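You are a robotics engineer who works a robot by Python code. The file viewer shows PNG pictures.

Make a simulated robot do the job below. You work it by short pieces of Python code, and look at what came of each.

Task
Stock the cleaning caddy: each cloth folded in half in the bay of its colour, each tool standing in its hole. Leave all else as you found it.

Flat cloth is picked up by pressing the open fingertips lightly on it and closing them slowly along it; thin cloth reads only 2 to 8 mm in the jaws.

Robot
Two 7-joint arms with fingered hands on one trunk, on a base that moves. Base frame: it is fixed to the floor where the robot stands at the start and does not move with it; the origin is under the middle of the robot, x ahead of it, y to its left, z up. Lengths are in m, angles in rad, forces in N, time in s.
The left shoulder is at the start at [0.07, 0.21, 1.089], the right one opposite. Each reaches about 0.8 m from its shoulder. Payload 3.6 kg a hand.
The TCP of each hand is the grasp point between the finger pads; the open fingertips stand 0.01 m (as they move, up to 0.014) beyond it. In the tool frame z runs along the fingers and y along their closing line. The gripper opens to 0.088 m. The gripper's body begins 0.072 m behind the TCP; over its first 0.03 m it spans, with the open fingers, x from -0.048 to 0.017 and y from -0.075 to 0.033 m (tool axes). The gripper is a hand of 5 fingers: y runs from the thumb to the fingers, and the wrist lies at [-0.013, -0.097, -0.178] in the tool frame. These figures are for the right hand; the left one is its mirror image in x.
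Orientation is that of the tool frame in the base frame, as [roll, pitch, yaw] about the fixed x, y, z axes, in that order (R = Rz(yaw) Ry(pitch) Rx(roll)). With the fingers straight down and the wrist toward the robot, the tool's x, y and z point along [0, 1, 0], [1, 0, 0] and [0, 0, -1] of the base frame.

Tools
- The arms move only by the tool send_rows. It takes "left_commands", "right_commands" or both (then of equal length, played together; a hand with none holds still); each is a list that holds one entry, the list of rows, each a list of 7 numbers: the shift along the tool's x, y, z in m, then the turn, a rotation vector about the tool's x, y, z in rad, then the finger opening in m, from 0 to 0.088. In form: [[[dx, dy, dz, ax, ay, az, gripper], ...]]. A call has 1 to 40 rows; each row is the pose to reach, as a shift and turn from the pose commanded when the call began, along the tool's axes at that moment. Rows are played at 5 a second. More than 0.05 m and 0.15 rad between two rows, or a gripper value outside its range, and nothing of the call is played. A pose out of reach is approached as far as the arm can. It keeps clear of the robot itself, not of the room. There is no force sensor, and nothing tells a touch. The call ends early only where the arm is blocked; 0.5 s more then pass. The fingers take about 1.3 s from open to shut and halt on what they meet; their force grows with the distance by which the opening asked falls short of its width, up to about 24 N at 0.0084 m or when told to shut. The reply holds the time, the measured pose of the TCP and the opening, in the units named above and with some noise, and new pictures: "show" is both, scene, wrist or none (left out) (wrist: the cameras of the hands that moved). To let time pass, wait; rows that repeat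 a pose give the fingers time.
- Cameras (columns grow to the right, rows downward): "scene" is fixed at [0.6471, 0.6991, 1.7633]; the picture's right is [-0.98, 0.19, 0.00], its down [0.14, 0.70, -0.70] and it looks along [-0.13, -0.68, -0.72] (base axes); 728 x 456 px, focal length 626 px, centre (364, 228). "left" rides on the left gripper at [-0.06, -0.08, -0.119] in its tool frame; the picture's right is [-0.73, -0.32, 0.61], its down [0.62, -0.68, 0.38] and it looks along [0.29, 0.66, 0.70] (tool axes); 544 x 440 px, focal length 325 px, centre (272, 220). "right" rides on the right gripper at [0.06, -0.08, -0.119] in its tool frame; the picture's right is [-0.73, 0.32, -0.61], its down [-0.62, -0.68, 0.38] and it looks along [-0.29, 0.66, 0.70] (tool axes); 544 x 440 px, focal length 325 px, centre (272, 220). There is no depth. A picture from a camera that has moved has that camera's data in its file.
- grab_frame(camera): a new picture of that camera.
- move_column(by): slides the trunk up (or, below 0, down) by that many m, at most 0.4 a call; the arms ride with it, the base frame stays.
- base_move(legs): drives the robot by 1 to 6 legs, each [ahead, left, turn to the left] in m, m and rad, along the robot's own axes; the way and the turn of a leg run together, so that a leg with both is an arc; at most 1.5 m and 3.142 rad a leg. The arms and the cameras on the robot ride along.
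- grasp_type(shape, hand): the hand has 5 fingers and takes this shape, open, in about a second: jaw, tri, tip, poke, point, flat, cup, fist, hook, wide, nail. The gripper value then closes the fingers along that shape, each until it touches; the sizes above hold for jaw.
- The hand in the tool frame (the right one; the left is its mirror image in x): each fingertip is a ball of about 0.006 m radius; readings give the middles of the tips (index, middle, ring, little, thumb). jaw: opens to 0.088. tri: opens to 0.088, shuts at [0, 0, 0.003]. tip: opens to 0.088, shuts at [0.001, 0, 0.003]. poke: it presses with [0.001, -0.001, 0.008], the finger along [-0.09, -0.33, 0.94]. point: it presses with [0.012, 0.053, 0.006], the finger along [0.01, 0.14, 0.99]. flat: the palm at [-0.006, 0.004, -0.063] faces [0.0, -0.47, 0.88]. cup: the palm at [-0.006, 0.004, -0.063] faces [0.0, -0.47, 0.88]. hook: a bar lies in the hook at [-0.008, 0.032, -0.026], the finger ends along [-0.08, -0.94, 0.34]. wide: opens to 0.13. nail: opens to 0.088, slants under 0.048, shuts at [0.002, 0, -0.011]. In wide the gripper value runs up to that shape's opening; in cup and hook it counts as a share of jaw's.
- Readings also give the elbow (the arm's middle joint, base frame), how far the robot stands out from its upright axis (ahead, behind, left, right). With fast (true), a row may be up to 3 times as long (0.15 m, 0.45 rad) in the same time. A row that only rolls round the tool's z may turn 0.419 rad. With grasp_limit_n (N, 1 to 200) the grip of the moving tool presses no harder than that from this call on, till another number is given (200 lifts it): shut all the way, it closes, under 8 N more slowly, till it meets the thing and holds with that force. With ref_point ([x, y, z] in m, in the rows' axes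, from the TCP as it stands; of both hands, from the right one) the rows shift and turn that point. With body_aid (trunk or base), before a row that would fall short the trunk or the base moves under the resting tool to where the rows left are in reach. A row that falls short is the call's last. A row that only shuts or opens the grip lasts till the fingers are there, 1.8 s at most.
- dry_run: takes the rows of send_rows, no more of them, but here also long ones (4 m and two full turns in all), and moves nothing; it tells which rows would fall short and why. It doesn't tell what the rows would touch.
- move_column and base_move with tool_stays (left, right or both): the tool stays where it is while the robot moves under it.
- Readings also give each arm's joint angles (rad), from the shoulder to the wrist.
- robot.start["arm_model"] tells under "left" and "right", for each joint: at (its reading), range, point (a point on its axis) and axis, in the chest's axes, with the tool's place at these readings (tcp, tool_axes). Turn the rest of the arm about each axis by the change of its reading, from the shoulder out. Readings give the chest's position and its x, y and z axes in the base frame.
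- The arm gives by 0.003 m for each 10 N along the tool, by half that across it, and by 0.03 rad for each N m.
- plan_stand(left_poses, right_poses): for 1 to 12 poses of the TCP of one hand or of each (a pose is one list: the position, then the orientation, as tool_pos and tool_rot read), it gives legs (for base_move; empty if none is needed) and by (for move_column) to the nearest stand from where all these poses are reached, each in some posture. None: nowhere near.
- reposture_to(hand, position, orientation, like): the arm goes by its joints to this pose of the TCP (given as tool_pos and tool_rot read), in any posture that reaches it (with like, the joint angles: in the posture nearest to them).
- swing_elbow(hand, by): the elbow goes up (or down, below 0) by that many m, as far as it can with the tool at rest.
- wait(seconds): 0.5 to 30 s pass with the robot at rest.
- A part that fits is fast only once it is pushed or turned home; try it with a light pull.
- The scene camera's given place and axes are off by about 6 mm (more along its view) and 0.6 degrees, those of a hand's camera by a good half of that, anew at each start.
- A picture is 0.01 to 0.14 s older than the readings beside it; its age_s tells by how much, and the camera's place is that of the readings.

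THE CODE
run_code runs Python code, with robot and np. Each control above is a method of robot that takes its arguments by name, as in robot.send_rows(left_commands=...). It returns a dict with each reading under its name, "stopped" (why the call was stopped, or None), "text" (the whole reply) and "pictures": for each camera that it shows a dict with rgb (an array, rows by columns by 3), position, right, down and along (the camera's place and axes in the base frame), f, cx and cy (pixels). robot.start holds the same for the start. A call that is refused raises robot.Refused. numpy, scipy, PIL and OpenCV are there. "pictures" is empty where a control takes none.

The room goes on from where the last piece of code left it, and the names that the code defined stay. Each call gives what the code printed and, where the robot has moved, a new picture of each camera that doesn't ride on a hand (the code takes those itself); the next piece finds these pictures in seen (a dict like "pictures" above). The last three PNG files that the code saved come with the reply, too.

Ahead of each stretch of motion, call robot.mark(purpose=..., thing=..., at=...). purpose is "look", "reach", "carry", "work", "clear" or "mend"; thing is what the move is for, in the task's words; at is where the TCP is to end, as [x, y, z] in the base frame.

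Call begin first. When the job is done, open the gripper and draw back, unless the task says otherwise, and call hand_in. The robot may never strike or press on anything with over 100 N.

Request:
begin()

```text
The code runs in /workdir/runs/start0.
clock: 0.0
left_tool_pos: [0.5043, 0.0307, 1.0112]
left_tool_rot: [-3.14, -0.002, 1.572]
left_grip_width: 0.0876
left_shape: jaw
left_fingertips: [[-0.0048, 0.0481, 0.0023], [0.0093, 0.0501, 0.0031], [0.0227, 0.0491, -0.0003], [0.0365, 0.048, -0.0159], [0.0005, -0.05, 0.0009]]
left_joint angles: [1.991, 0.482, -1.719, 1.937, 1.29, -1.412, 1.494]
left_elbow: [0.3337, 0.3276, 1.2023]
right_tool_pos: [0.3916, -0.4116, 1.0474]
right_tool_rot: [-3.14, 0.0, 1.569]
right_grip_width: 0.0874
right_shape: jaw
right_fingertips: [[0.0045, 0.0495, 0.0027], [-0.0083, 0.0504, 0.0018], [-0.0227, 0.0501, 0.0005], [-0.0359, 0.0477, -0.0166], [0.0003, -0.0494, 0.0007]]
right_joint angles: [0.644, 2.094, -0.454, 2.145, 1.838, -0.937, 0.365]
right_elbow: [0.0063, -0.4809, 1.2181]
trunk travel left (down, up): [-0.625, 0.315]
robot x, y, heading: [0.0, 0.001, 0.003]
stands out: [0.568, 0.267, 0.387, 0.556]
chest position: [0.0014, -0.0012, 1.0888]
chest axes: [[1.0, 0.0, -0.002], [0.0, 1.0, 0.0012], [0.002, -0.0012, 1.0]]
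at 0 s; pictures: scene
```

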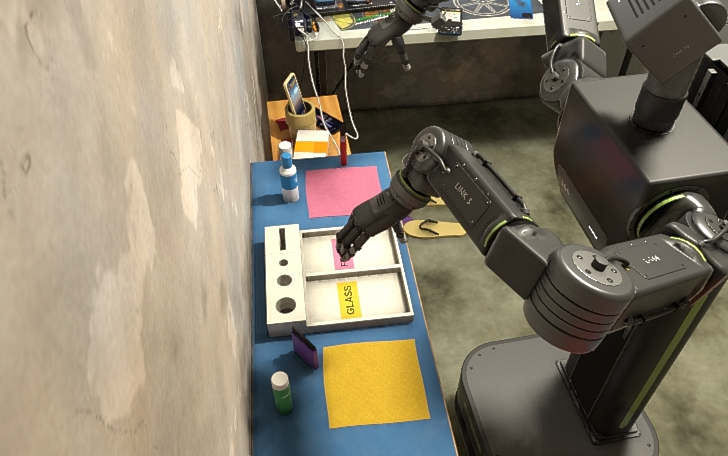

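```python
from PIL import Image
import json
print({k:(v if k not in('pictures',) else None) for k,v in robot.start.items()})
P={}
for c in ['scene','left','right']:
    r=robot.grab_frame(camera=c)
    p=r['pictures'][c]; P[c]=p
    print(c,{k:v for k,v in p.items() if k!='rgb'})
    im=Image.fromarray(p['rgb']); im=im.resize((im.width*2,im.height*2),Image.LANCZOS); im.save(c+'.png')
```

```text
{'stopped': None, 'text': 'clock: 0.0\nleft_tool_pos: [0.5043, 0.0307, 1.0112]\nleft_tool_rot: [-3.14, -0.002, 1.572]\nleft_grip_width: 0.0876\nleft_shape: jaw\nleft_fingertips: [[-0.0048, 0.0481, 0.0023], [0.0093, 0.0501, 0.0031], [0.0227, 0.0491, -0.0003], [0.0365, 0.048, -0.0159], [0.0005, -0.05, 0.0009]]\nleft_joint angles: [1.991, 0.482, -1.719, 1.937, 1.29, -1.412, 1.494]\nleft_elbow: [0.3337, 0.3276, 1.2023]\nright_tool_pos: [0.3916, -0.4116, 1.0474]\nright_tool_rot: [-3.14, 0.0, 1.569]\nright_grip_width: 0.0874\nright_shape: jaw\nright_fingertips: [[0.0045, 0.0495, 0.0027], [-0.0083, 0.0504, 0.0018], [-0.0227, 0.0501, 0.0005], [-0.0359, 0.0477, -0.0166], [0.0003, -0.0494, 0.0007]]\nright_joint angles: [0.644, 2.094, -0.454, 2.145, 1.838, -0.937, 0.365]\nright_elbow: [0.0063, -0.4809, 1.2181]\ntrunk travel left (down, up): [-0.625, 0.315]\nrobot x, y, heading: [0.0, 0.001, 0.003]\nstands out: [0.568, 0.267, 0.387, 0.556]\nchest position: [0.0014, -0.0012, 1.0888]\nchest axes: [[1.0, 0.0, -0.002], [0.0, 1.0, 0.0012], [0.002, -0.0012, 1.0]]', 'clock': 0.0, 'left_tool_pos': [0.5043, 0.0307, 1.0112], 'left_tool_rot': [-3.14, -0.002, 1.572], 'left_grip_width': 0.0876, 'left_shape': 'jaw', 'left_fingertips': [[-0.0048, 0.0481, 0.0023], [0.0093, 0.0501, 0.0031], [0.0227, 0.0491, -0.0003], [0.0365, 0.048, -0.0159], [0.0005, -0.05, 0.0009]], 'left_joint angles': [1.991, 0.482, -1.719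, 1.937, 1.29, -1.412, 1.494], 'left_elbow': [0.3337, 0.3276, 1.2023], 'right_tool_pos': [0.3916, -0.4116, 1.0474], 'right_tool_rot': [-3.14, 0.0, 1.569], 'right_grip_width': 0.0874, 'right_shape': 'jaw', 'right_fingertips': [[0.0045, 0.0495, 0.0027], [-0.0083, 0.0504, 0.0018], [-0.0227, 0.0501, 0.0005], [-0.0359, 0.0477, -0.0166], [0.0003, -0.0494, 0.0007]], 'right_joint angles': [0.644, 2.094, -0.454, 2.145, 1.838, -0.937, 0.365], 'right_elbow': [0.0063, -0.4809, 1.2181], 'trunk travel left (down, up)': [-0.625, 0.315], 'robot x, y, heading': [0.0, 0.001, 0.003], 'stands out': [0.568, 0.267, 0.387, 0.556], 'chest position': [0.0014, -0.0012, 1.0888], 'chest axes': [[1.0, 0.0, -0.002], [0.0, 1.0, 0.0012], [0.002, -0.0012, 1.0]], 'pictures': None, 'arm_model': {'left': {'at': [1.99125, 0.48206, -1.71915, 1.93784, 1.28945, -1.41145, 1.49383], 'range': [[-1.15192, 2.96706], [-0.40143, 2.56563], [-2.56563, 2.56563], [0.03491, 2.51327], [-2.86234, 2.86234], [-1.41372, 1.41372], [-3.00197, 3.00197]], 'point': [[0.0678, 0.1436, 0.0001], [0.0678, 0.2116, 0.0], [0.1422, 0.2543, 0.0334], [0.3297, 0.3284, 0.1129], [0.3713, 0.2401, 0.1159], [0.4024, 0.0452, 0.1001], [0.4356, 0.0452, 0.0563]], 'axis': [[0.0, -1.0, 0.0012], [-0.41, 0.0011, 0.9121], [-0.8081, -0.464, -0.3628], [0.343, 0.1299, -0.9303], [-0.157, 0.9844, 0.0796], [-0.7945, -0.078, -0.6022], [-0.6041, 0.0004, 0.7969]], 'slides': [False, False, False, False, False, False, False], 'tcp': [0.4998, 0.0325, -0.0774], 'tool_axes': [[-0.0007, 1.0, -0.0011], [1.0, 0.0007, 0.0029], [0.0029, -0.0011, -1.0]]}, 'right': {'at': [0.64403, 2.09509, -0.45309, 2.14571, 1.83801, -0.93689, 0.36425], 'range': [[-1.15192, 2.96706], [-0.40143, 2.56563], [-2.56563, 2.56563], [0.03491, 2.51327], [-2.86234, 2.86234], [-1.41372, 1.41372], [-3.00197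, 3.00197]], 'point': [[0.0678, -0.1411, 0.0004], [0.0678, -0.209, 0.0005], [0.0401, -0.2886, 0.0374], [0.0029, -0.4808, 0.1304], [0.0998, -0.4787, 0.1424], [0.2895, -0.4219, 0.1389], [0.3227, -0.4219, 0.0951]], 'axis': [[0.0, -1.0, 0.0012], [-0.7985, -0.0007, -0.602], [-0.3014, -0.8652, 0.4008], [-0.119, 0.4512, 0.8845], [0.9578, 0.2868, -0.0174], [0.2837, -0.9342, 0.2162], [0.6042, -0.001, -0.7969]], 'slides': [False, False, False, False, False, False, False], 'tcp': [0.3869, -0.4095, -0.0386], 'tool_axes': [[0.0002, 1.0, -0.0011], [1.0, -0.0002, 0.003], [0.003, -0.0011, -1.0]]}}}
scene {'position': array([0.6471, 0.6991, 1.7633]), 'right': array([-0.9812,  0.1929,  0.    ]), 'down': array([ 0.1384,  0.704 , -0.6966]), 'along': array([-0.1344, -0.6835, -0.7175]), 'f': 626.4, 'cx': 364.0, 'cy': 228.0, 'age_s': 0.062}
left {'position': array([ 0.4239, -0.0289,  1.1289]), 'right': array([-0.323 , -0.7255, -0.6076]), 'down': array([-0.6826,  0.6233, -0.3814]), 'along': array([ 0.6555,  0.2915, -0.6967]), 'f': 325.1, 'cx': 272.0, 'cy': 220.0, 'age_s': 0.044}
right {'position': array([ 0.312 , -0.3509,  1.167 ]), 'right': array([ 0.3231, -0.7277,  0.6051]), 'down': array([-0.6823, -0.6222, -0.3839]), 'along': array([ 0.6558, -0.2888, -0.6975]), 'f': 325.1, 'cx': 272.0, 'cy': 220.0, 'age_s': 0.034}
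at 0 s; pictures: scene.png, left.png, right.png
```

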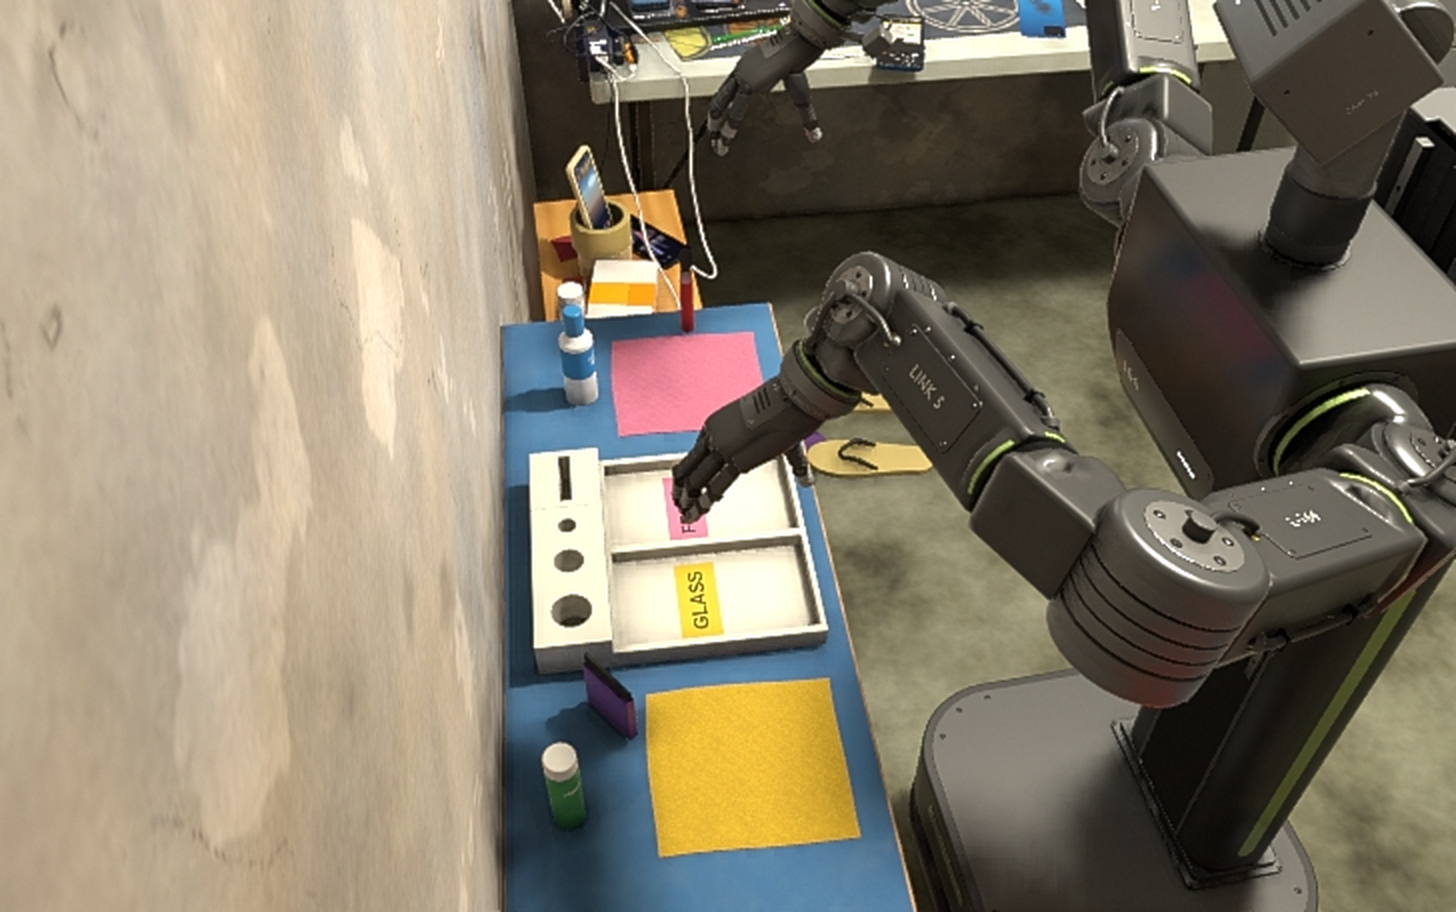

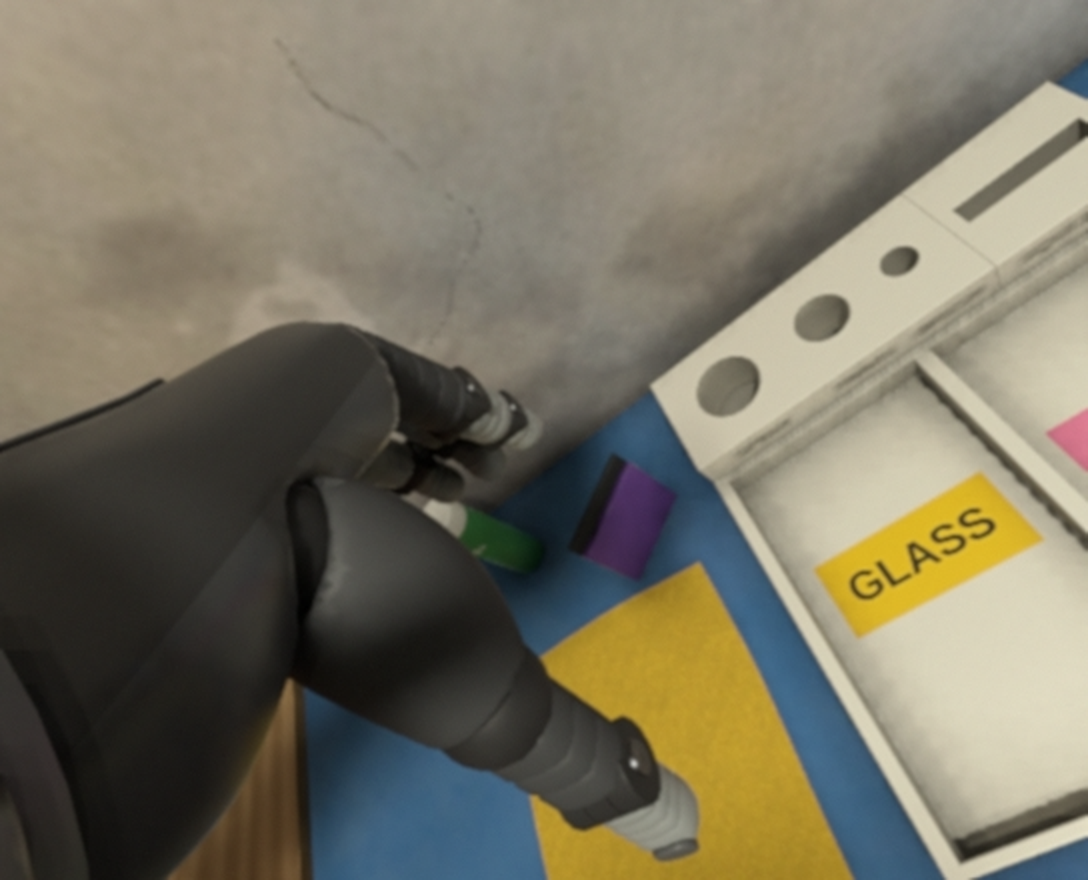

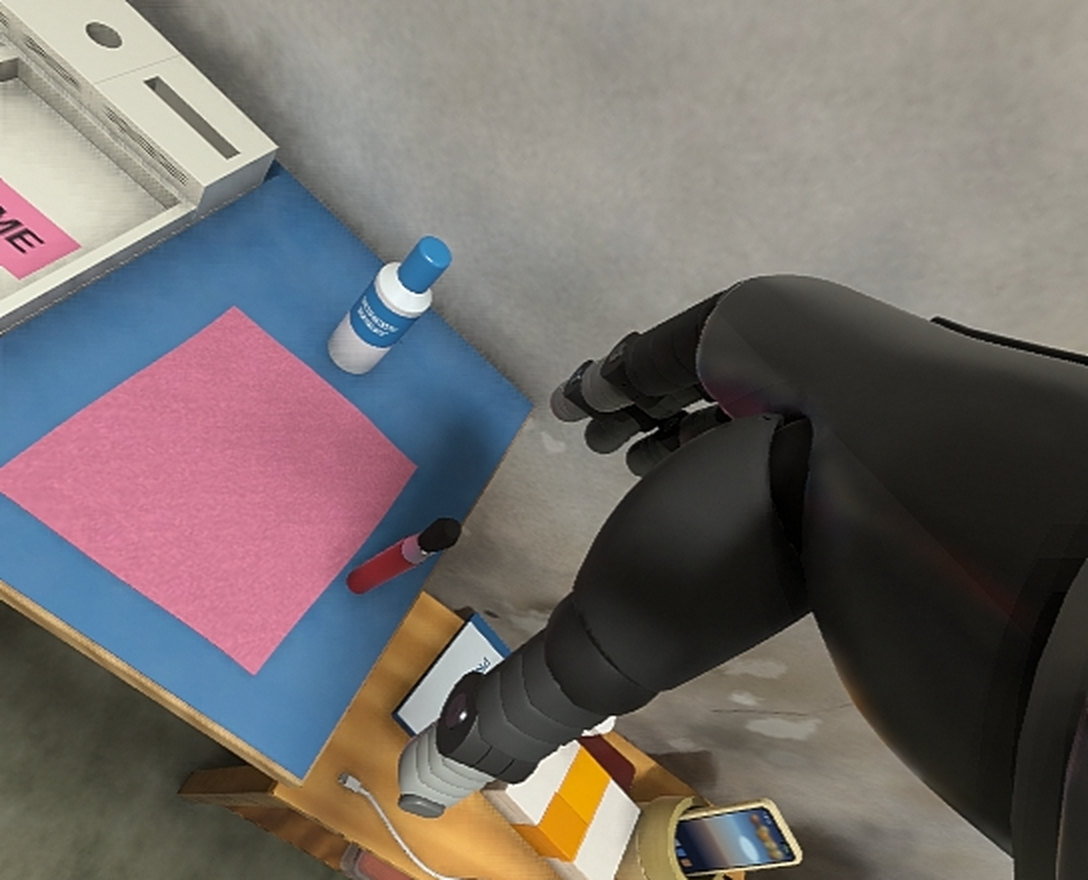

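```python
def avg(c,n=6):
    ps=[robot.grab_frame(camera=c)['pictures'][c] for i in range(n)]
    p=dict(ps[0]); p['rgb']=np.mean([q['rgb'].astype(float) for q in ps],0).round().astype(np.uint8)
    for k in ['position','right','down','along']:
        p[k]=np.mean([q[k] for q in ps],0)
    return p
from PIL import ImageDraw
def crop(p,box,s,name,grid=10,marks=None):
    im=Image.fromarray(p['rgb']).crop(box); im=im.resize((im.width*s,im.height*s),Image.BICUBIC)
    d=ImageDraw.Draw(im)
    if grid:
        for x in range((box[0]//grid+1)*grid,box[2],grid):
            X=(x-box[0])*s; d.line([(X,0),(X,6)],fill=(255,0,0)); 
            if x%(2*grid)==0: d.text((X-8,8),str(x),fill=(255,0,0))
        for y in range((box[1]//grid+1)*grid,box[3],grid):
            Y=(y-box[1])*s; d.line([(0,Y),(6,Y)],fill=(255,0,0)); 
            if y%(2*grid)==0: d.text((8,Y-5),str(y),fill=(255,0,0))
    if marks is not None:
        for m in marks:
            X=(m[0]-box[0])*s;Y=(m[1]-box[1])*s
            d.line([(X-4,Y),(X+4,Y)],fill=(0,255,0)); d.line([(X,Y-4),(X,Y+4)],fill=(0,255,0))
    im.save(name)
S0=avg('scene');L0=avg('left');R0=avg('right')
crop(S0,(240,120,430,250),7,'a.png')
crop(S0,(240,210,430,350),7,'b.png')
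crop(S0,(240,316,460,456),6,'c.png')
```

```text
at 0 s; pictures: a.png, b.png, c.png
```

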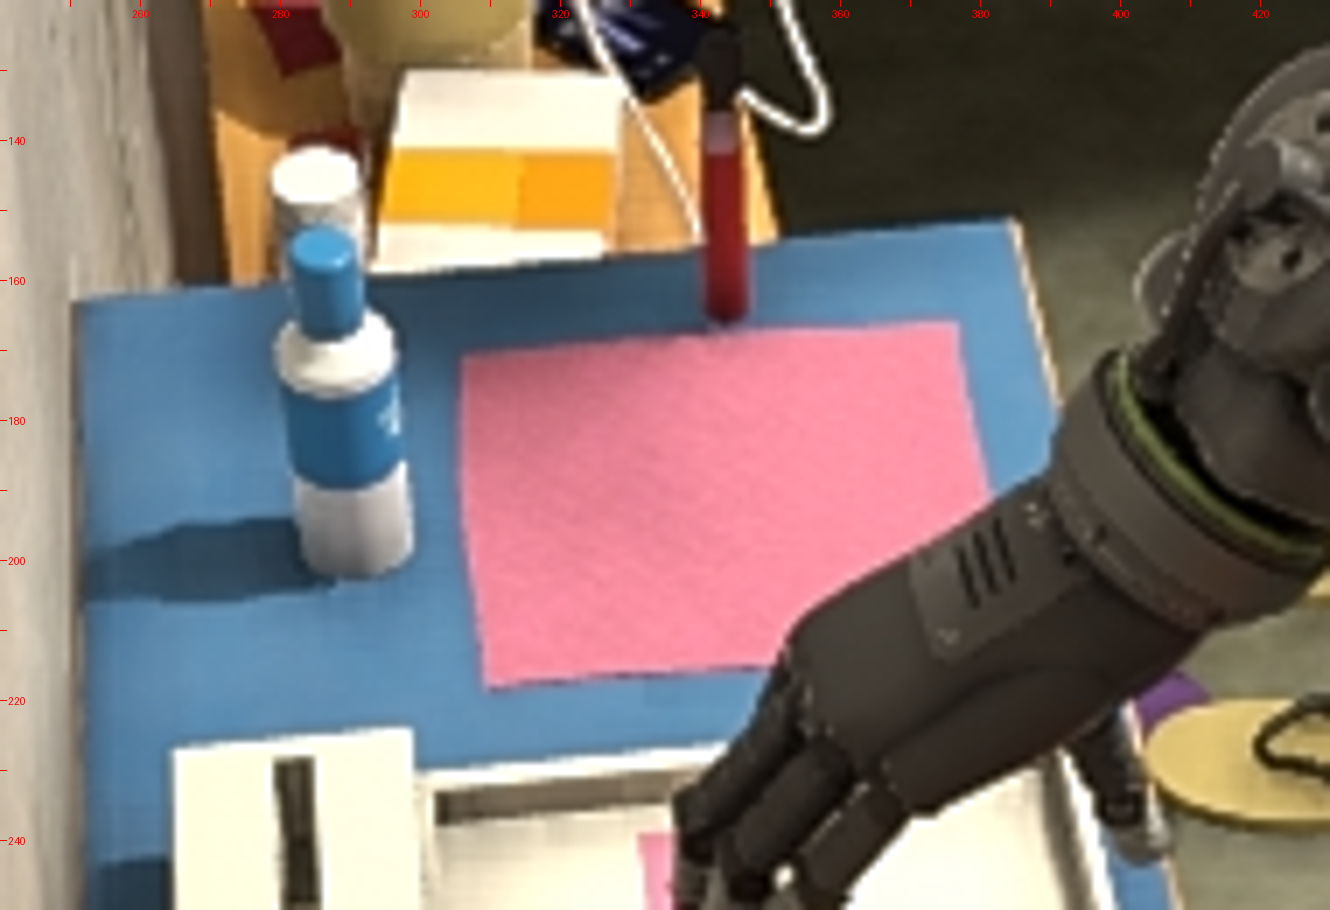

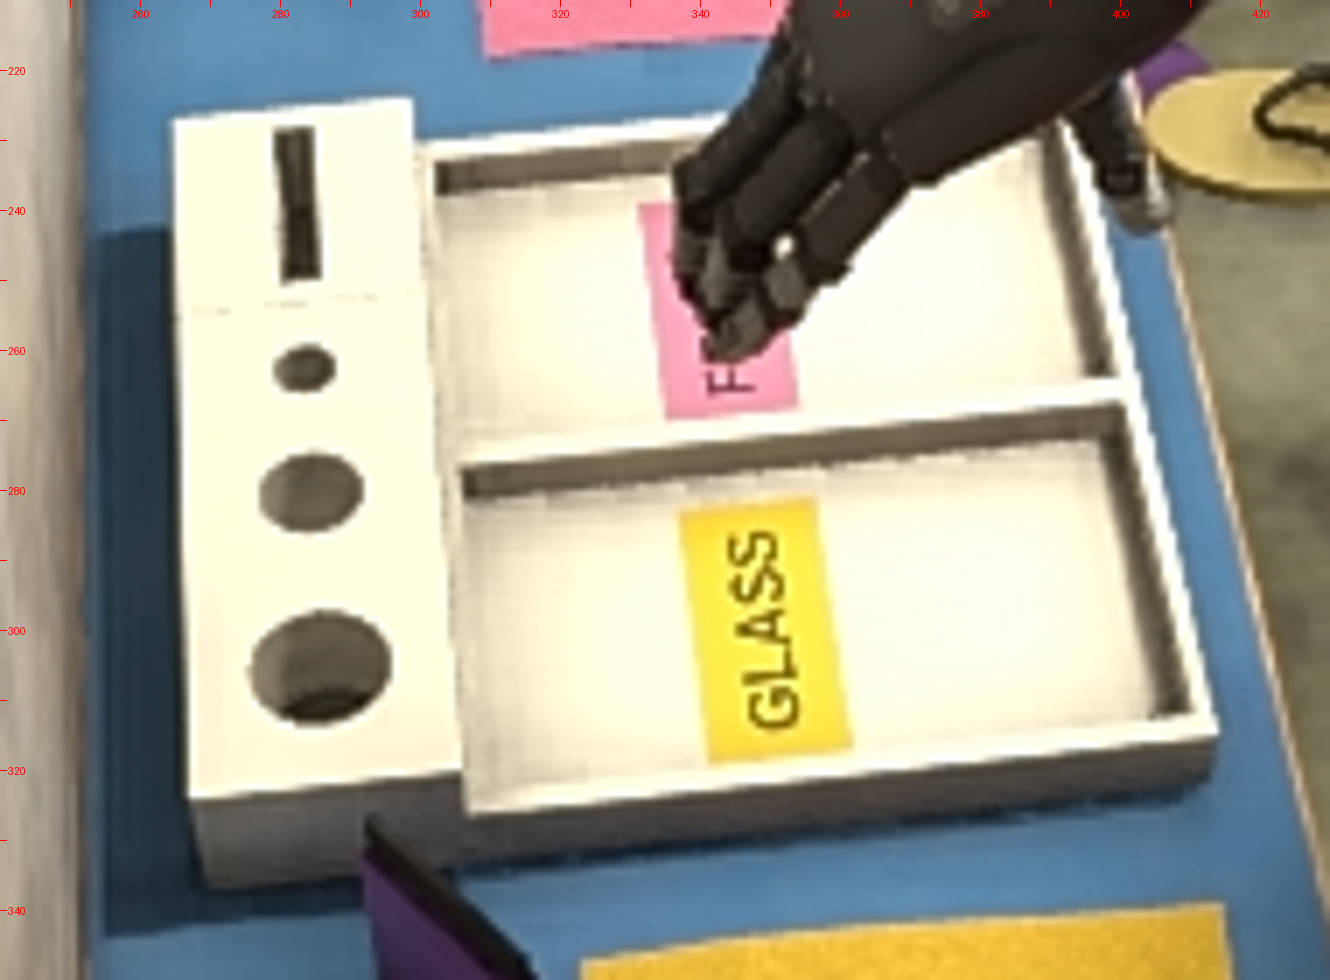

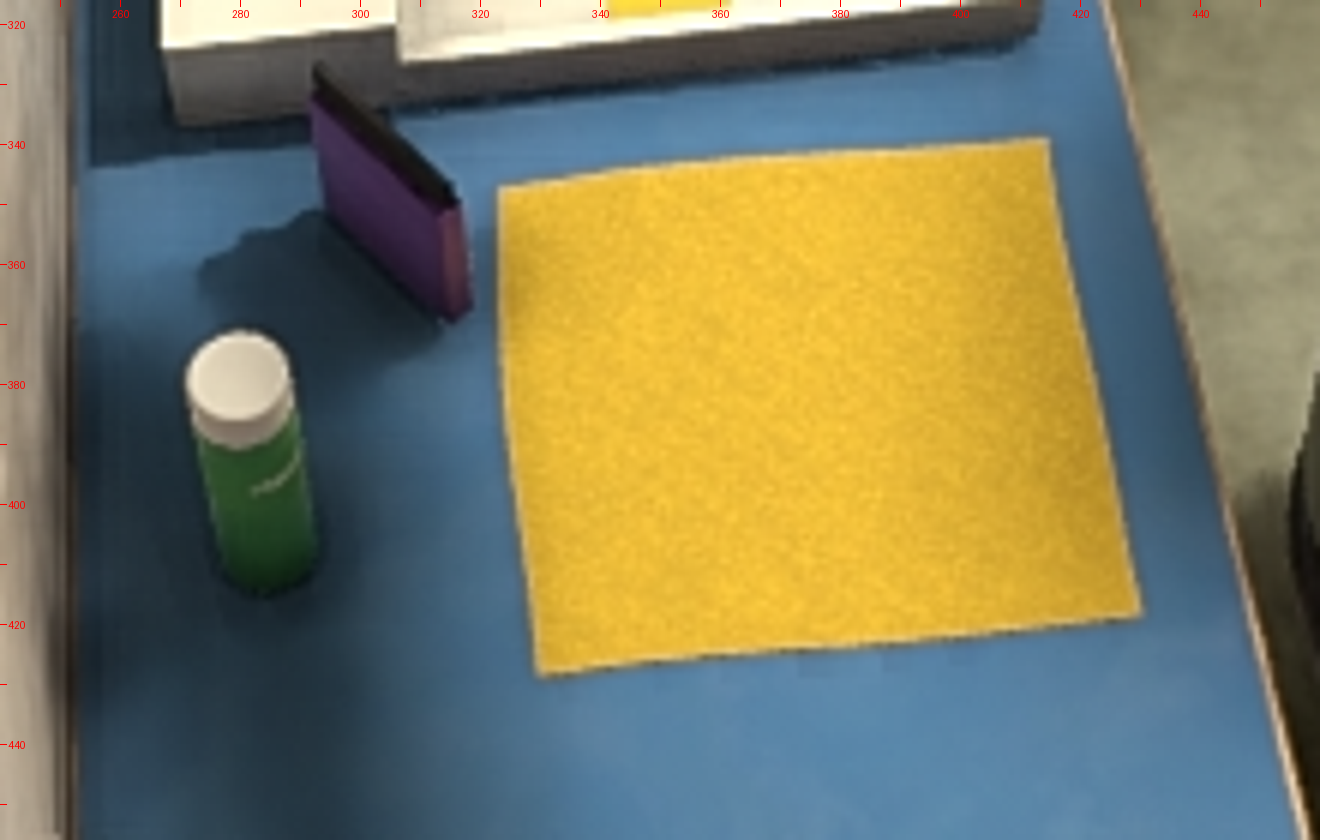

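```python
crop(L0,(300,20,544,260),5,'a.png')
crop(L0,(190,200,544,440),4,'b.png')
crop(R0,(0,0,280,400),3,'c.png')
```

```text
at 0 s; pictures: a.png, b.png, c.png
```

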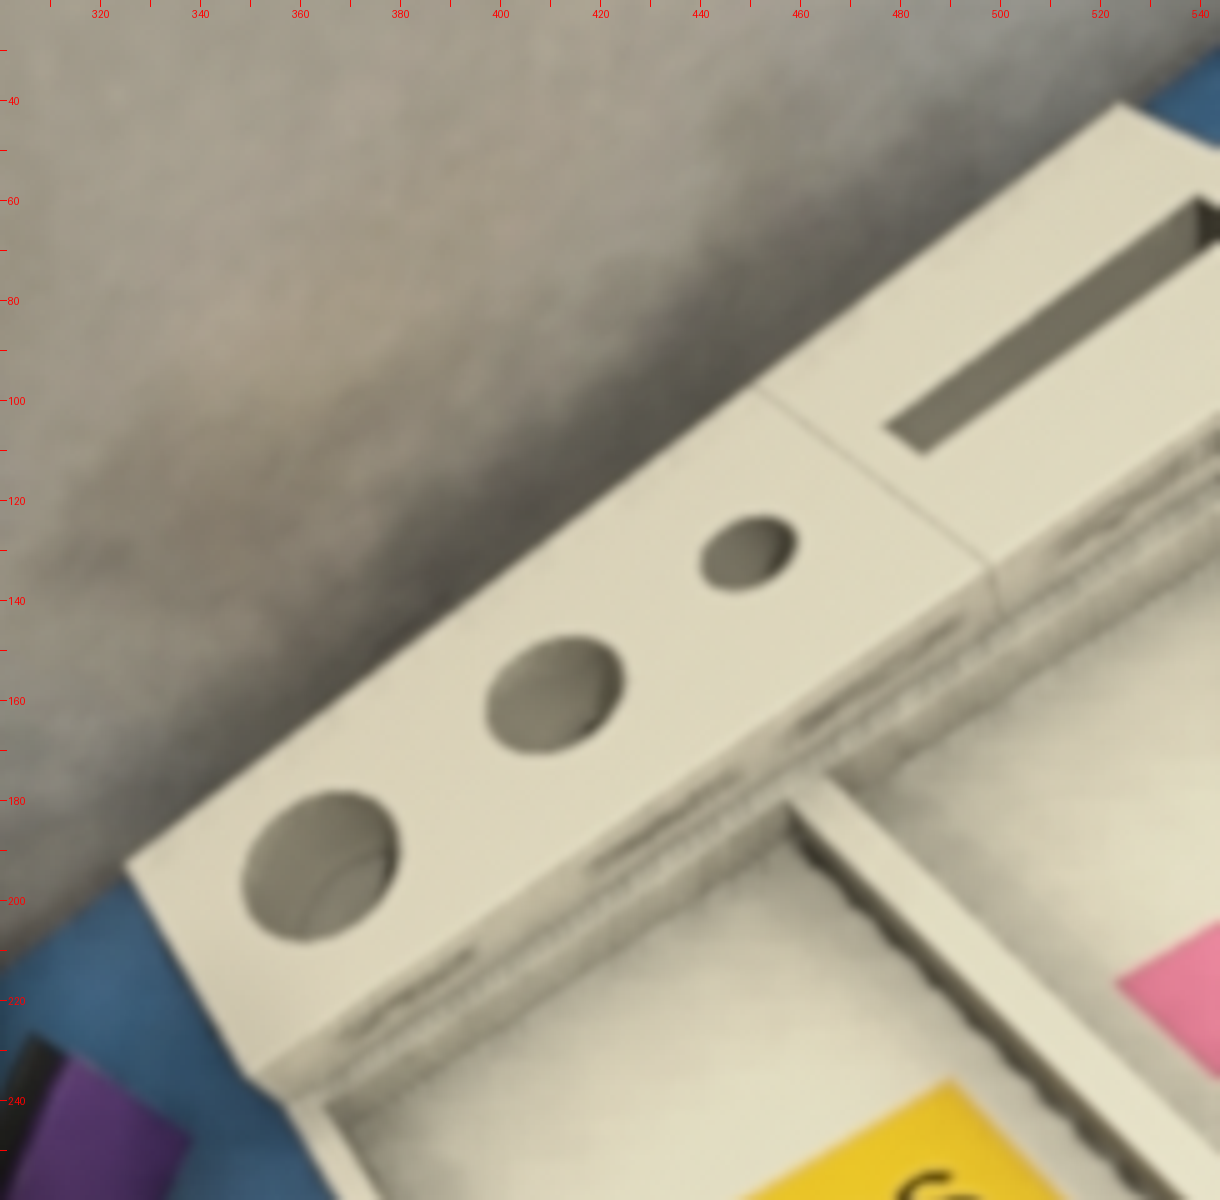

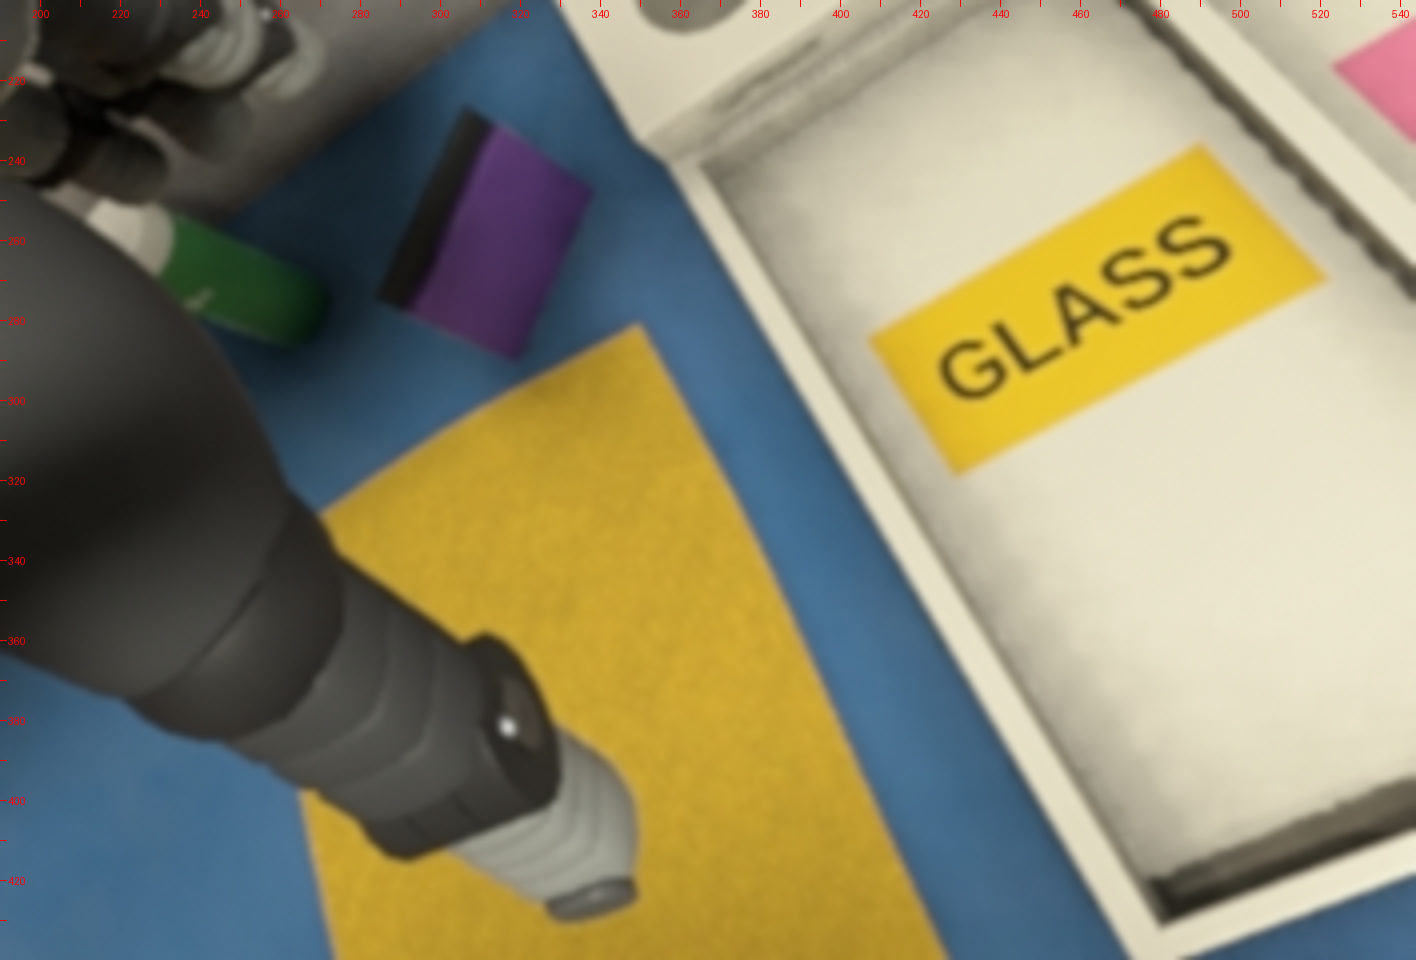

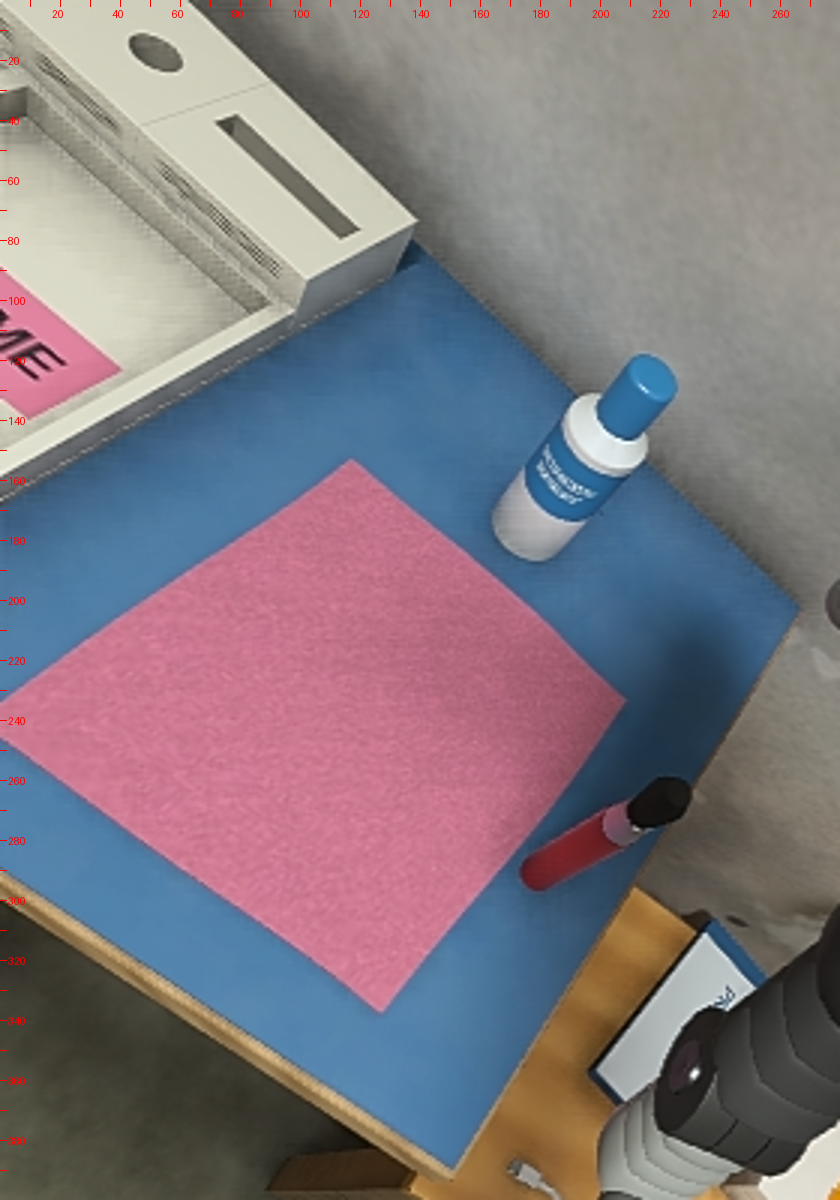

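```python
from scipy.spatial.transform import Rotation as Rot
from scipy.optimize import least_squares
def Rm(p): return np.array([p['right'],p['down'],p['along']]).T
def ray(p,uv):
    d=Rm(p)@np.array([(uv[0]-p['cx'])/p['f'],(uv[1]-p['cy'])/p['f'],1]); return d/np.linalg.norm(d)
def proj(p,X):
    c=(np.asarray(X)-p['position'])@Rm(p); return np.stack([p['cx']+p['f']*c[...,0]/c[...,2],p['cy']+p['f']*c[...,1]/c[...,2]],-1)
def onz(p,uv,z):
    d=ray(p,uv); return p['position']+d*(z-p['position'][2])/d[2]
def tri(obs):
    A=np.zeros((3,3));b=np.zeros(3)
    for p,uv in obs:
        d=ray(p,uv);M=np.eye(3)-np.outer(d,d);A+=M;b+=M@p['position']
    return np.linalg.solve(A,b)
def adj(p,v):
    q=dict(p);R=Rm(p);q['position']=p['position']+R@v[:3];R2=R@Rot.from_rotvec(v[3:]).as_matrix()
    q['right'],q['down'],q['along']=R2.T;return q
cams={'S':S0,'L':L0,'R':R0}
O={
'pk++':{'S':(309.3,218.4),'R':(117,152.7)},
'pk+-':{'S':(306.0,170.7),'R':(209,233.3)},
'pk--':{'S':(376.9,165.9),'R':(127.3,337.7)},
'tb+-':{'S':(250.7,163.1),'R':(266.3,202.3)},
'tb--':{'S':(384.5,151.1),'R':(150.7,390)},
'ye+-':{'S':(323,347.2),'L':(350,280.5)},
'cap':{'S':(285.7,155.1),'R':(218,125.7)},
'bl+-':{'S':(264.6,227.1),'L':(524,40),'R':(139,73.3)},
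'bl--':{'S':(298.9,223.9),'R':(101.7,93)},
'bl++':{'S':(267,324),'L':(324.8,192.8)},
'bl-+':{'S':(305.9,319.9),'L':(349,235.2)},
'hS':{'S':(283.6,262.6),'L':(449.8,130.6),'R':(52,17.7)},
'hM':{'S':(284.4,280.3),'L':(411,159)},
'hL':{'S':(285.7,305.4),'L':(364.2,193.2)},
'sl+-':{'S':(279,228.4),'L':(539.6,58.8),'R':(120.3,76.7)},
'sl--':{'S':(284.9,228),'R':(113.3,79.7)},
'sl++':{'S':(280.1,250.6),'L':(476.4,105.2),'R':(79,38)},
'sl-+':{'S':(286,250),'L':(484.6,111.2),'R':(71.7,40.7)},
'gl+-':{'S':(337,283.1),'L':(490,235.3)},
'gl--':{'S':(356.6,281.1),'L':(522.3,269.5)},
'gl++':{'S':(341.4,319.3),'L':(406.8,285)},
'gl-+':{'S':(361.9,317),'L':(429.3,319.3)},
'in-+':{'S':(410,311.7),'L':(480.5,432)},
}
groups=[['pk++','pk+-','pk--','tb+-','tb--','ye+-'],['bl+-','bl--','bl++','bl-+','hS','hM','hL','sl+-','sl--','sl++','sl-+'],['gl+-','gl--','gl++','gl-+']]
names=list(O)
X0=np.array([tri([(cams[c],uv) for c,uv in O[n].items()]) for n in names])
sig={'S':[.004,.004,.008,.007,.007,.007],'L':[.0025]*3+[.005]*3,'R':[.0025]*3+[.005]*3}
def res(v):
    cs={c:adj(cams[c],v[6*i:6*i+6]) for i,c in enumerate('SLR')}
    X=v[18:].reshape(-1,3);r=[]
    for i,c in enumerate('SLR'): r+=list(v[6*i:6*i+6]/sig[c])
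    for n,x in zip(names,X):
        for c,uv in O[n].items(): r+=list((proj(cs[c],x)-uv)/0.4)
    for g in groups:
        z=np.array([X[names.index(n),2] for n in g]); r+=list((z-z.mean())/0.001)
    return np.array(r)
s=least_squares(res,np.r_[np.zeros(18),X0.ravel()])
np.set_printoptions(precision=4,suppress=True,linewidth=150)
print(s.cost,s.x[:18].reshape(3,6))
X=s.x[18:].reshape(-1,3)
for n,x,x0 in zip(names,X,X0): print(n,x,x0)
DV={c:s.x[6*i:6*i+6] for i,c in enumerate('SLR')}
Sa,La,Ra=[adj(cams[c],DV[c]) for c in 'SLR']
```

```text
10.790553437628134 [[ 0.0019  0.0044  0.0076 -0.0031 -0.0034 -0.003 ]
 [-0.0016 -0.0025  0.0012  0.0034 -0.0033  0.0009]
 [ 0.0002  0.0019 -0.0018 -0.0017  0.0001 -0.0006]]
pk++ [ 0.5806 -0.2734  0.7845] [ 0.5768 -0.2745  0.7949]
pk+- [ 0.5687 -0.4319  0.7852] [ 0.5635 -0.4284  0.7995]
pk-- [ 0.4007 -0.418   0.7847] [ 0.3984 -0.4131  0.8016]
tb+- [ 0.6936 -0.4875  0.7834] [ 0.6886 -0.4848  0.7943]
tb-- [ 0.3699 -0.469   0.7844] [ 0.369  -0.4613  0.8034]
ye+- [0.5991 0.0599 0.7849] [0.5945 0.0567 0.789 ]
cap [ 0.613  -0.3475  0.9068] [ 0.6084 -0.3479  0.916 ]
bl+- [ 0.6769 -0.2246  0.8262] [ 0.6727 -0.2254  0.8312]
bl-- [ 0.6065 -0.2199  0.8258] [ 0.6029 -0.2223  0.8346]
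bl++ [0.6923 0.0198 0.8259] [0.6881 0.0166 0.8287]
bl-+ [0.6226 0.0241 0.826 ] [0.6181 0.0211 0.8299]
hS [ 0.6481 -0.1201  0.8257] [ 0.6442 -0.1221  0.8307]
hM [ 0.6511 -0.0756  0.8254] [ 0.6467 -0.0779  0.8293]
hL [ 0.6548 -0.0162  0.8252] [ 0.6506 -0.019   0.8284]
sl+- [ 0.6486 -0.2151  0.8253] [ 0.6442 -0.2162  0.831 ]
sl-- [ 0.6363 -0.214   0.8256] [ 0.6326 -0.2165  0.834 ]
sl++ [ 0.6521 -0.1531  0.8257] [ 0.6479 -0.1547  0.8309]
sl-+ [ 0.6404 -0.1524  0.8256] [ 0.6362 -0.1541  0.8309]
gl+- [ 0.5512 -0.0785  0.7909] [ 0.5461 -0.0793  0.7982]
gl-- [ 0.5122 -0.0762  0.7908] [ 0.5075 -0.0765  0.7995]
gl++ [0.5561 0.0097 0.7909] [0.5516 0.0072 0.7965]
gl-+ [0.5175 0.0117 0.7909] [0.5132 0.0093 0.7973]
in-+ [0.4291 0.028  0.8067] [0.4258 0.0257 0.814 ]
at 0 s; pictures: none, as the robot has not moved
```

```python
ZT=0.784
for n,uv in dict(ye_pm=(323,347.2),ye_mm=(414.7,338.8),ye_mp=(430.3,418.3),ye_pp=(329.5,428.8)).items(): print(n,onz(Sa,uv,ZT+.001))
print('pk-+',onz(Ra,(-3.5,239.7),ZT+.001))
for n,uv in dict(out_mp=(414,314.7),in_mp=(410,311.7),in_mm=(400.7,267),in_pm=(305.6,276.6),out_pp=(306.8,326.4),pk_in_pm=(301.8,232.6),pk_out_pm=(300,230.3),pk_in_mp=(398.6,263.7)).items(): print(n,onz(Sa,uv,0.807))
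for n,uv in dict(in_pp=(364.7,241),in_pm=(456.4,179.6),pk_in_pp=(465,174.4),in_mp=(480.5,432)).items(): print('L',n,onz(La,uv,0.807))
for n,uv in dict(hL1=(275.7,305.5),hL2=(295.9,305),hM1=(276.9,280.4),hM2=(292,280),hS1=(279.1,262.7),hS2=(288,262.4)).items(): print(n,onz(Sa,uv,0.8255))
print('table edge',onz(Sa,(424,317),ZT),onz(Sa,(458,455),ZT),onz(Sa,(252.5,450),ZT))
crop(L0,(200,210,360,310),8,'a.png')
crop(R0,(150,105,250,310),6,'b.png')
crop(S0,(260,320,340,425),11,'c.png')
```

```text
ye_pm [0.5987 0.06   0.785 ]
ye_mm [0.4306 0.0739 0.785 ]
ye_mp [0.4434 0.2313 0.785 ]
ye_pp [0.6109 0.218  0.785 ]
pk-+ [ 0.4148 -0.2622  0.785 ]
out_mp [0.4238 0.0362 0.807 ]
in_mp [0.4295 0.0282 0.807 ]
in_mm [ 0.4215 -0.0814  0.807 ]
in_pm [ 0.6098 -0.0926  0.807 ]
out_pp [0.6224 0.0247 0.807 ]
pk_in_pm [ 0.6028 -0.2121  0.807 ]
pk_out_pm [ 0.6057 -0.2195  0.807 ]
pk_in_mp [ 0.4237 -0.0906  0.807 ]
L in_pp [0.6163 0.0166 0.807 ]
L in_pm [ 0.6096 -0.0929  0.807 ]
L pk_in_pp [ 0.6085 -0.1017  0.807 ]
L in_mp [0.4291 0.0279 0.807 ]
hL1 [ 0.6732 -0.0191  0.8255]
hL2 [ 0.6365 -0.0132  0.8255]
hM1 [ 0.6655 -0.0782  0.8255]
hM2 [ 0.6371 -0.0737  0.8255]
hS1 [ 0.6571 -0.1219  0.8255]
hS2 [ 0.6399 -0.1194  0.8255]
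table edge [0.4011 0.0289 0.784 ] [0.4162 0.3001 0.784 ] [0.7376 0.2299 0.784 ]
at 0 s; pictures: a.png, b.png, c.png
```

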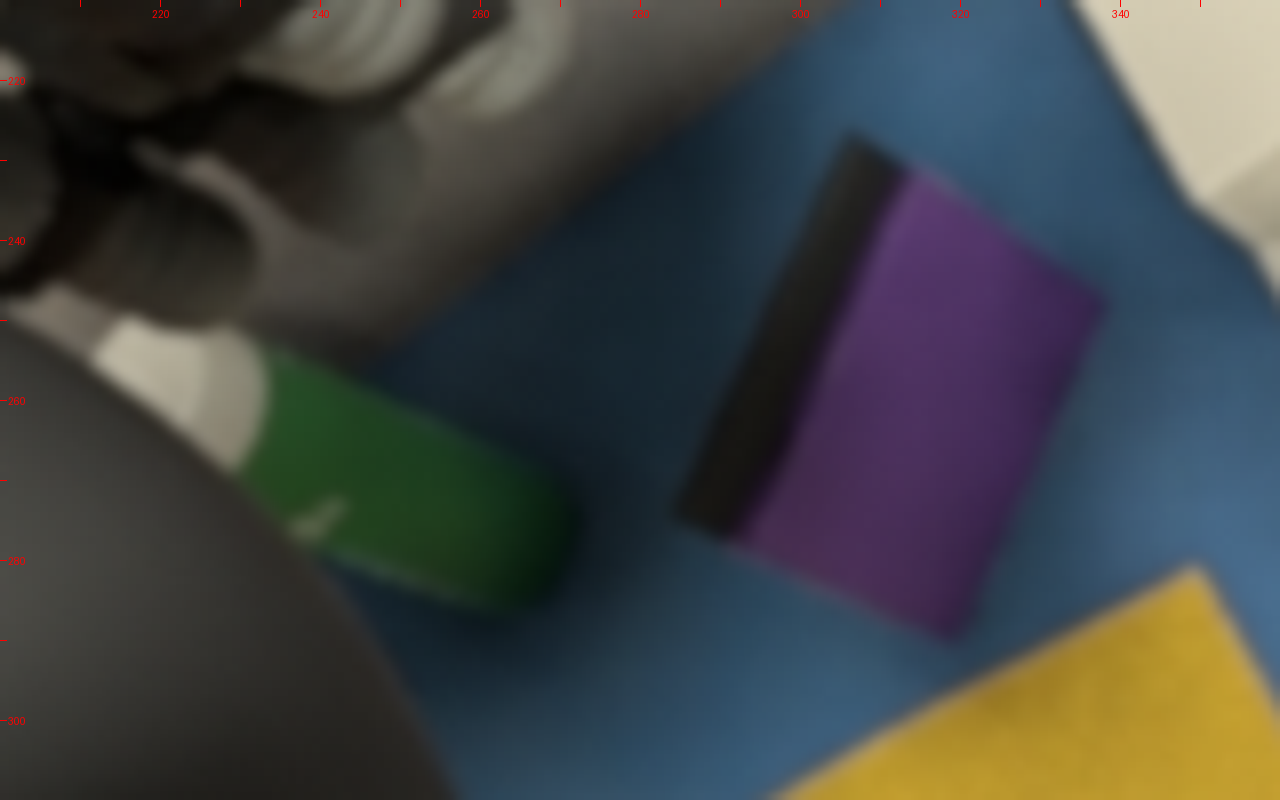

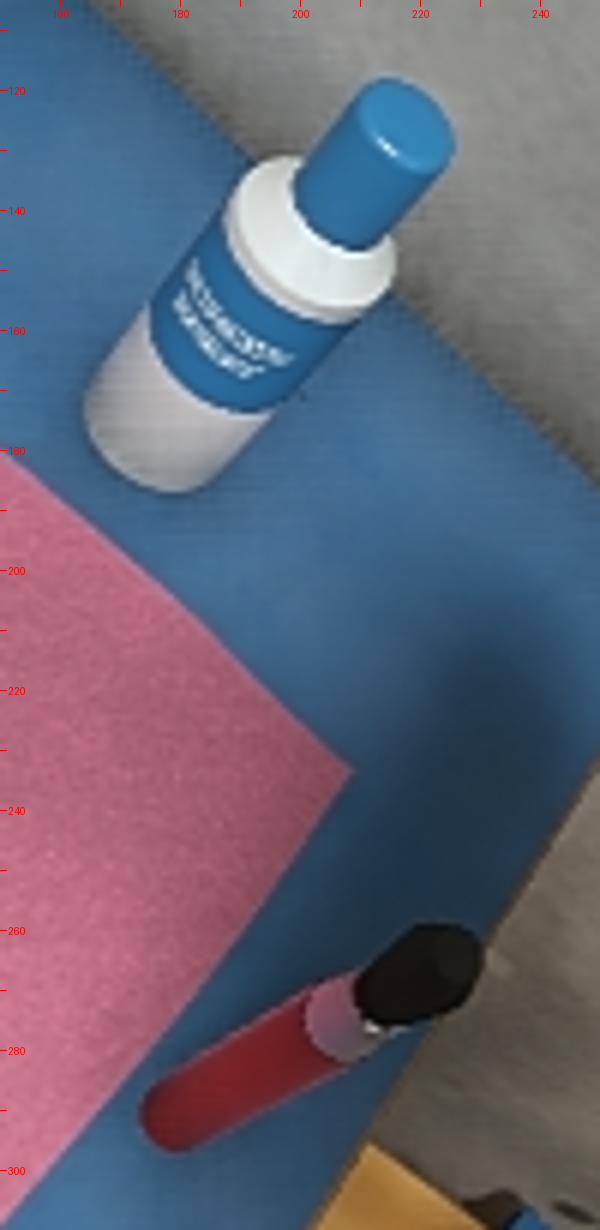

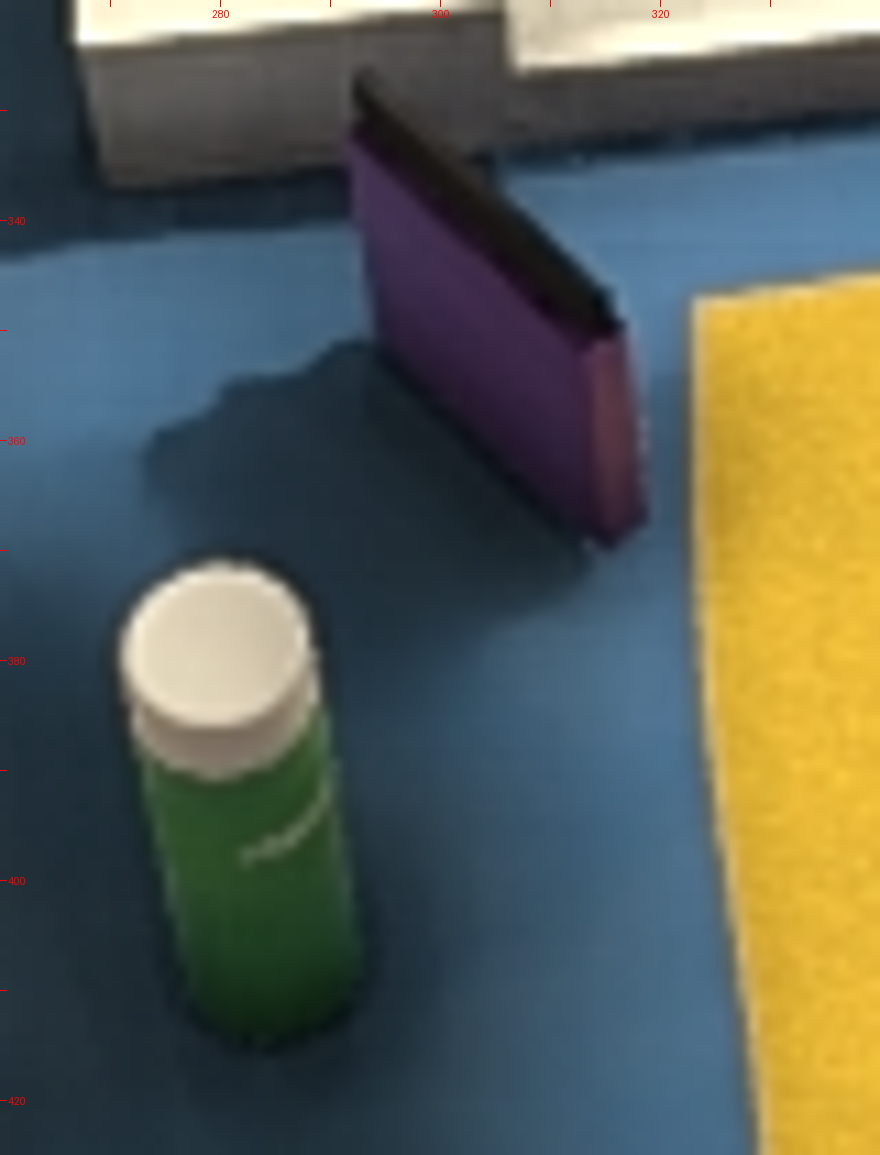

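```python
print('brush base',onz(Ra,(179,290.5),ZT),onz(Sa,(343.7,164.2),ZT),'top',tri([(Ra,(225.8,265)),(Sa,(342.6,123.6))]))
print('spray base',onz(Ra,(178,173.5),ZT),onz(Sa,(290.8,197.5),ZT))
print('green base',onz(Sa,(284.3,408),ZT),onz(La,(261.5,275.5),ZT))
for z in (.85,.86,.865,.87,.875,.88): print(z,onz(Sa,(279.7,378.6),z),np.linalg.norm(onz(Sa,(271,378.6),z)-onz(Sa,(288.3,378.6),z)))
print('sq top1',tri([(Sa,(292.8,326.3)),(La,(306.3,226.3))]),'top2',tri([(Sa,(315,346.5)),(La,(284.2,274.2))]))
print('sq bottom', onz(Sa,(315.2,370),ZT),onz(Sa,(318.8,367.2),ZT),onz(Sa,(294.3,350.5),ZT),'L',onz(La,(338.3,247.3),ZT),onz(La,(319.5,290.3),ZT))
print('body top', tri([(Sa,(316.7,349.7)),(La,(292.5,277.5))]))
def cyl(c,r,z0,z1,n=24):
    a=np.linspace(0,2*np.pi,n,endpoint=False)
    return np.array([[c[0]+r*np.cos(t),c[1]+r*np.sin(t),z] for z in (z0,z1) for t in a])
```

```text
brush base [ 0.4761 -0.4389  0.784 ] [ 0.4763 -0.4396  0.784 ] top [ 0.4747 -0.4396  0.9015]
spray base [ 0.6185 -0.3473  0.784 ] [ 0.613  -0.3478  0.784 ]
green base [0.68   0.1663 0.784 ] [0.6858 0.1685 0.784 ]
0.85 [0.6797 0.1489 0.85  ] 0.028187391711124287
0.86 [0.6793 0.155  0.86  ] 0.02787585554716553
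0.865 [0.6791 0.158  0.865 ] 0.027720087465186217
0.87 [0.6789 0.1611 0.87  ] 0.027564319383206793
0.875 [0.6787 0.1641 0.875 ] 0.02740855130122735
0.88 [0.6786 0.1671 0.88  ] 0.027252783219248036
sq top1 [0.6474 0.0532 0.854 ] top2 [0.6152 0.1015 0.8542]
sq bottom [0.619  0.1036 0.784 ] [0.612  0.0992 0.784 ] [0.6507 0.0565 0.784 ] L [0.6451 0.0511 0.784 ] [0.6127 0.0995 0.784 ]
body top [0.6131 0.0998 0.8417]
at 0 s; pictures: none, as the robot has not moved
```

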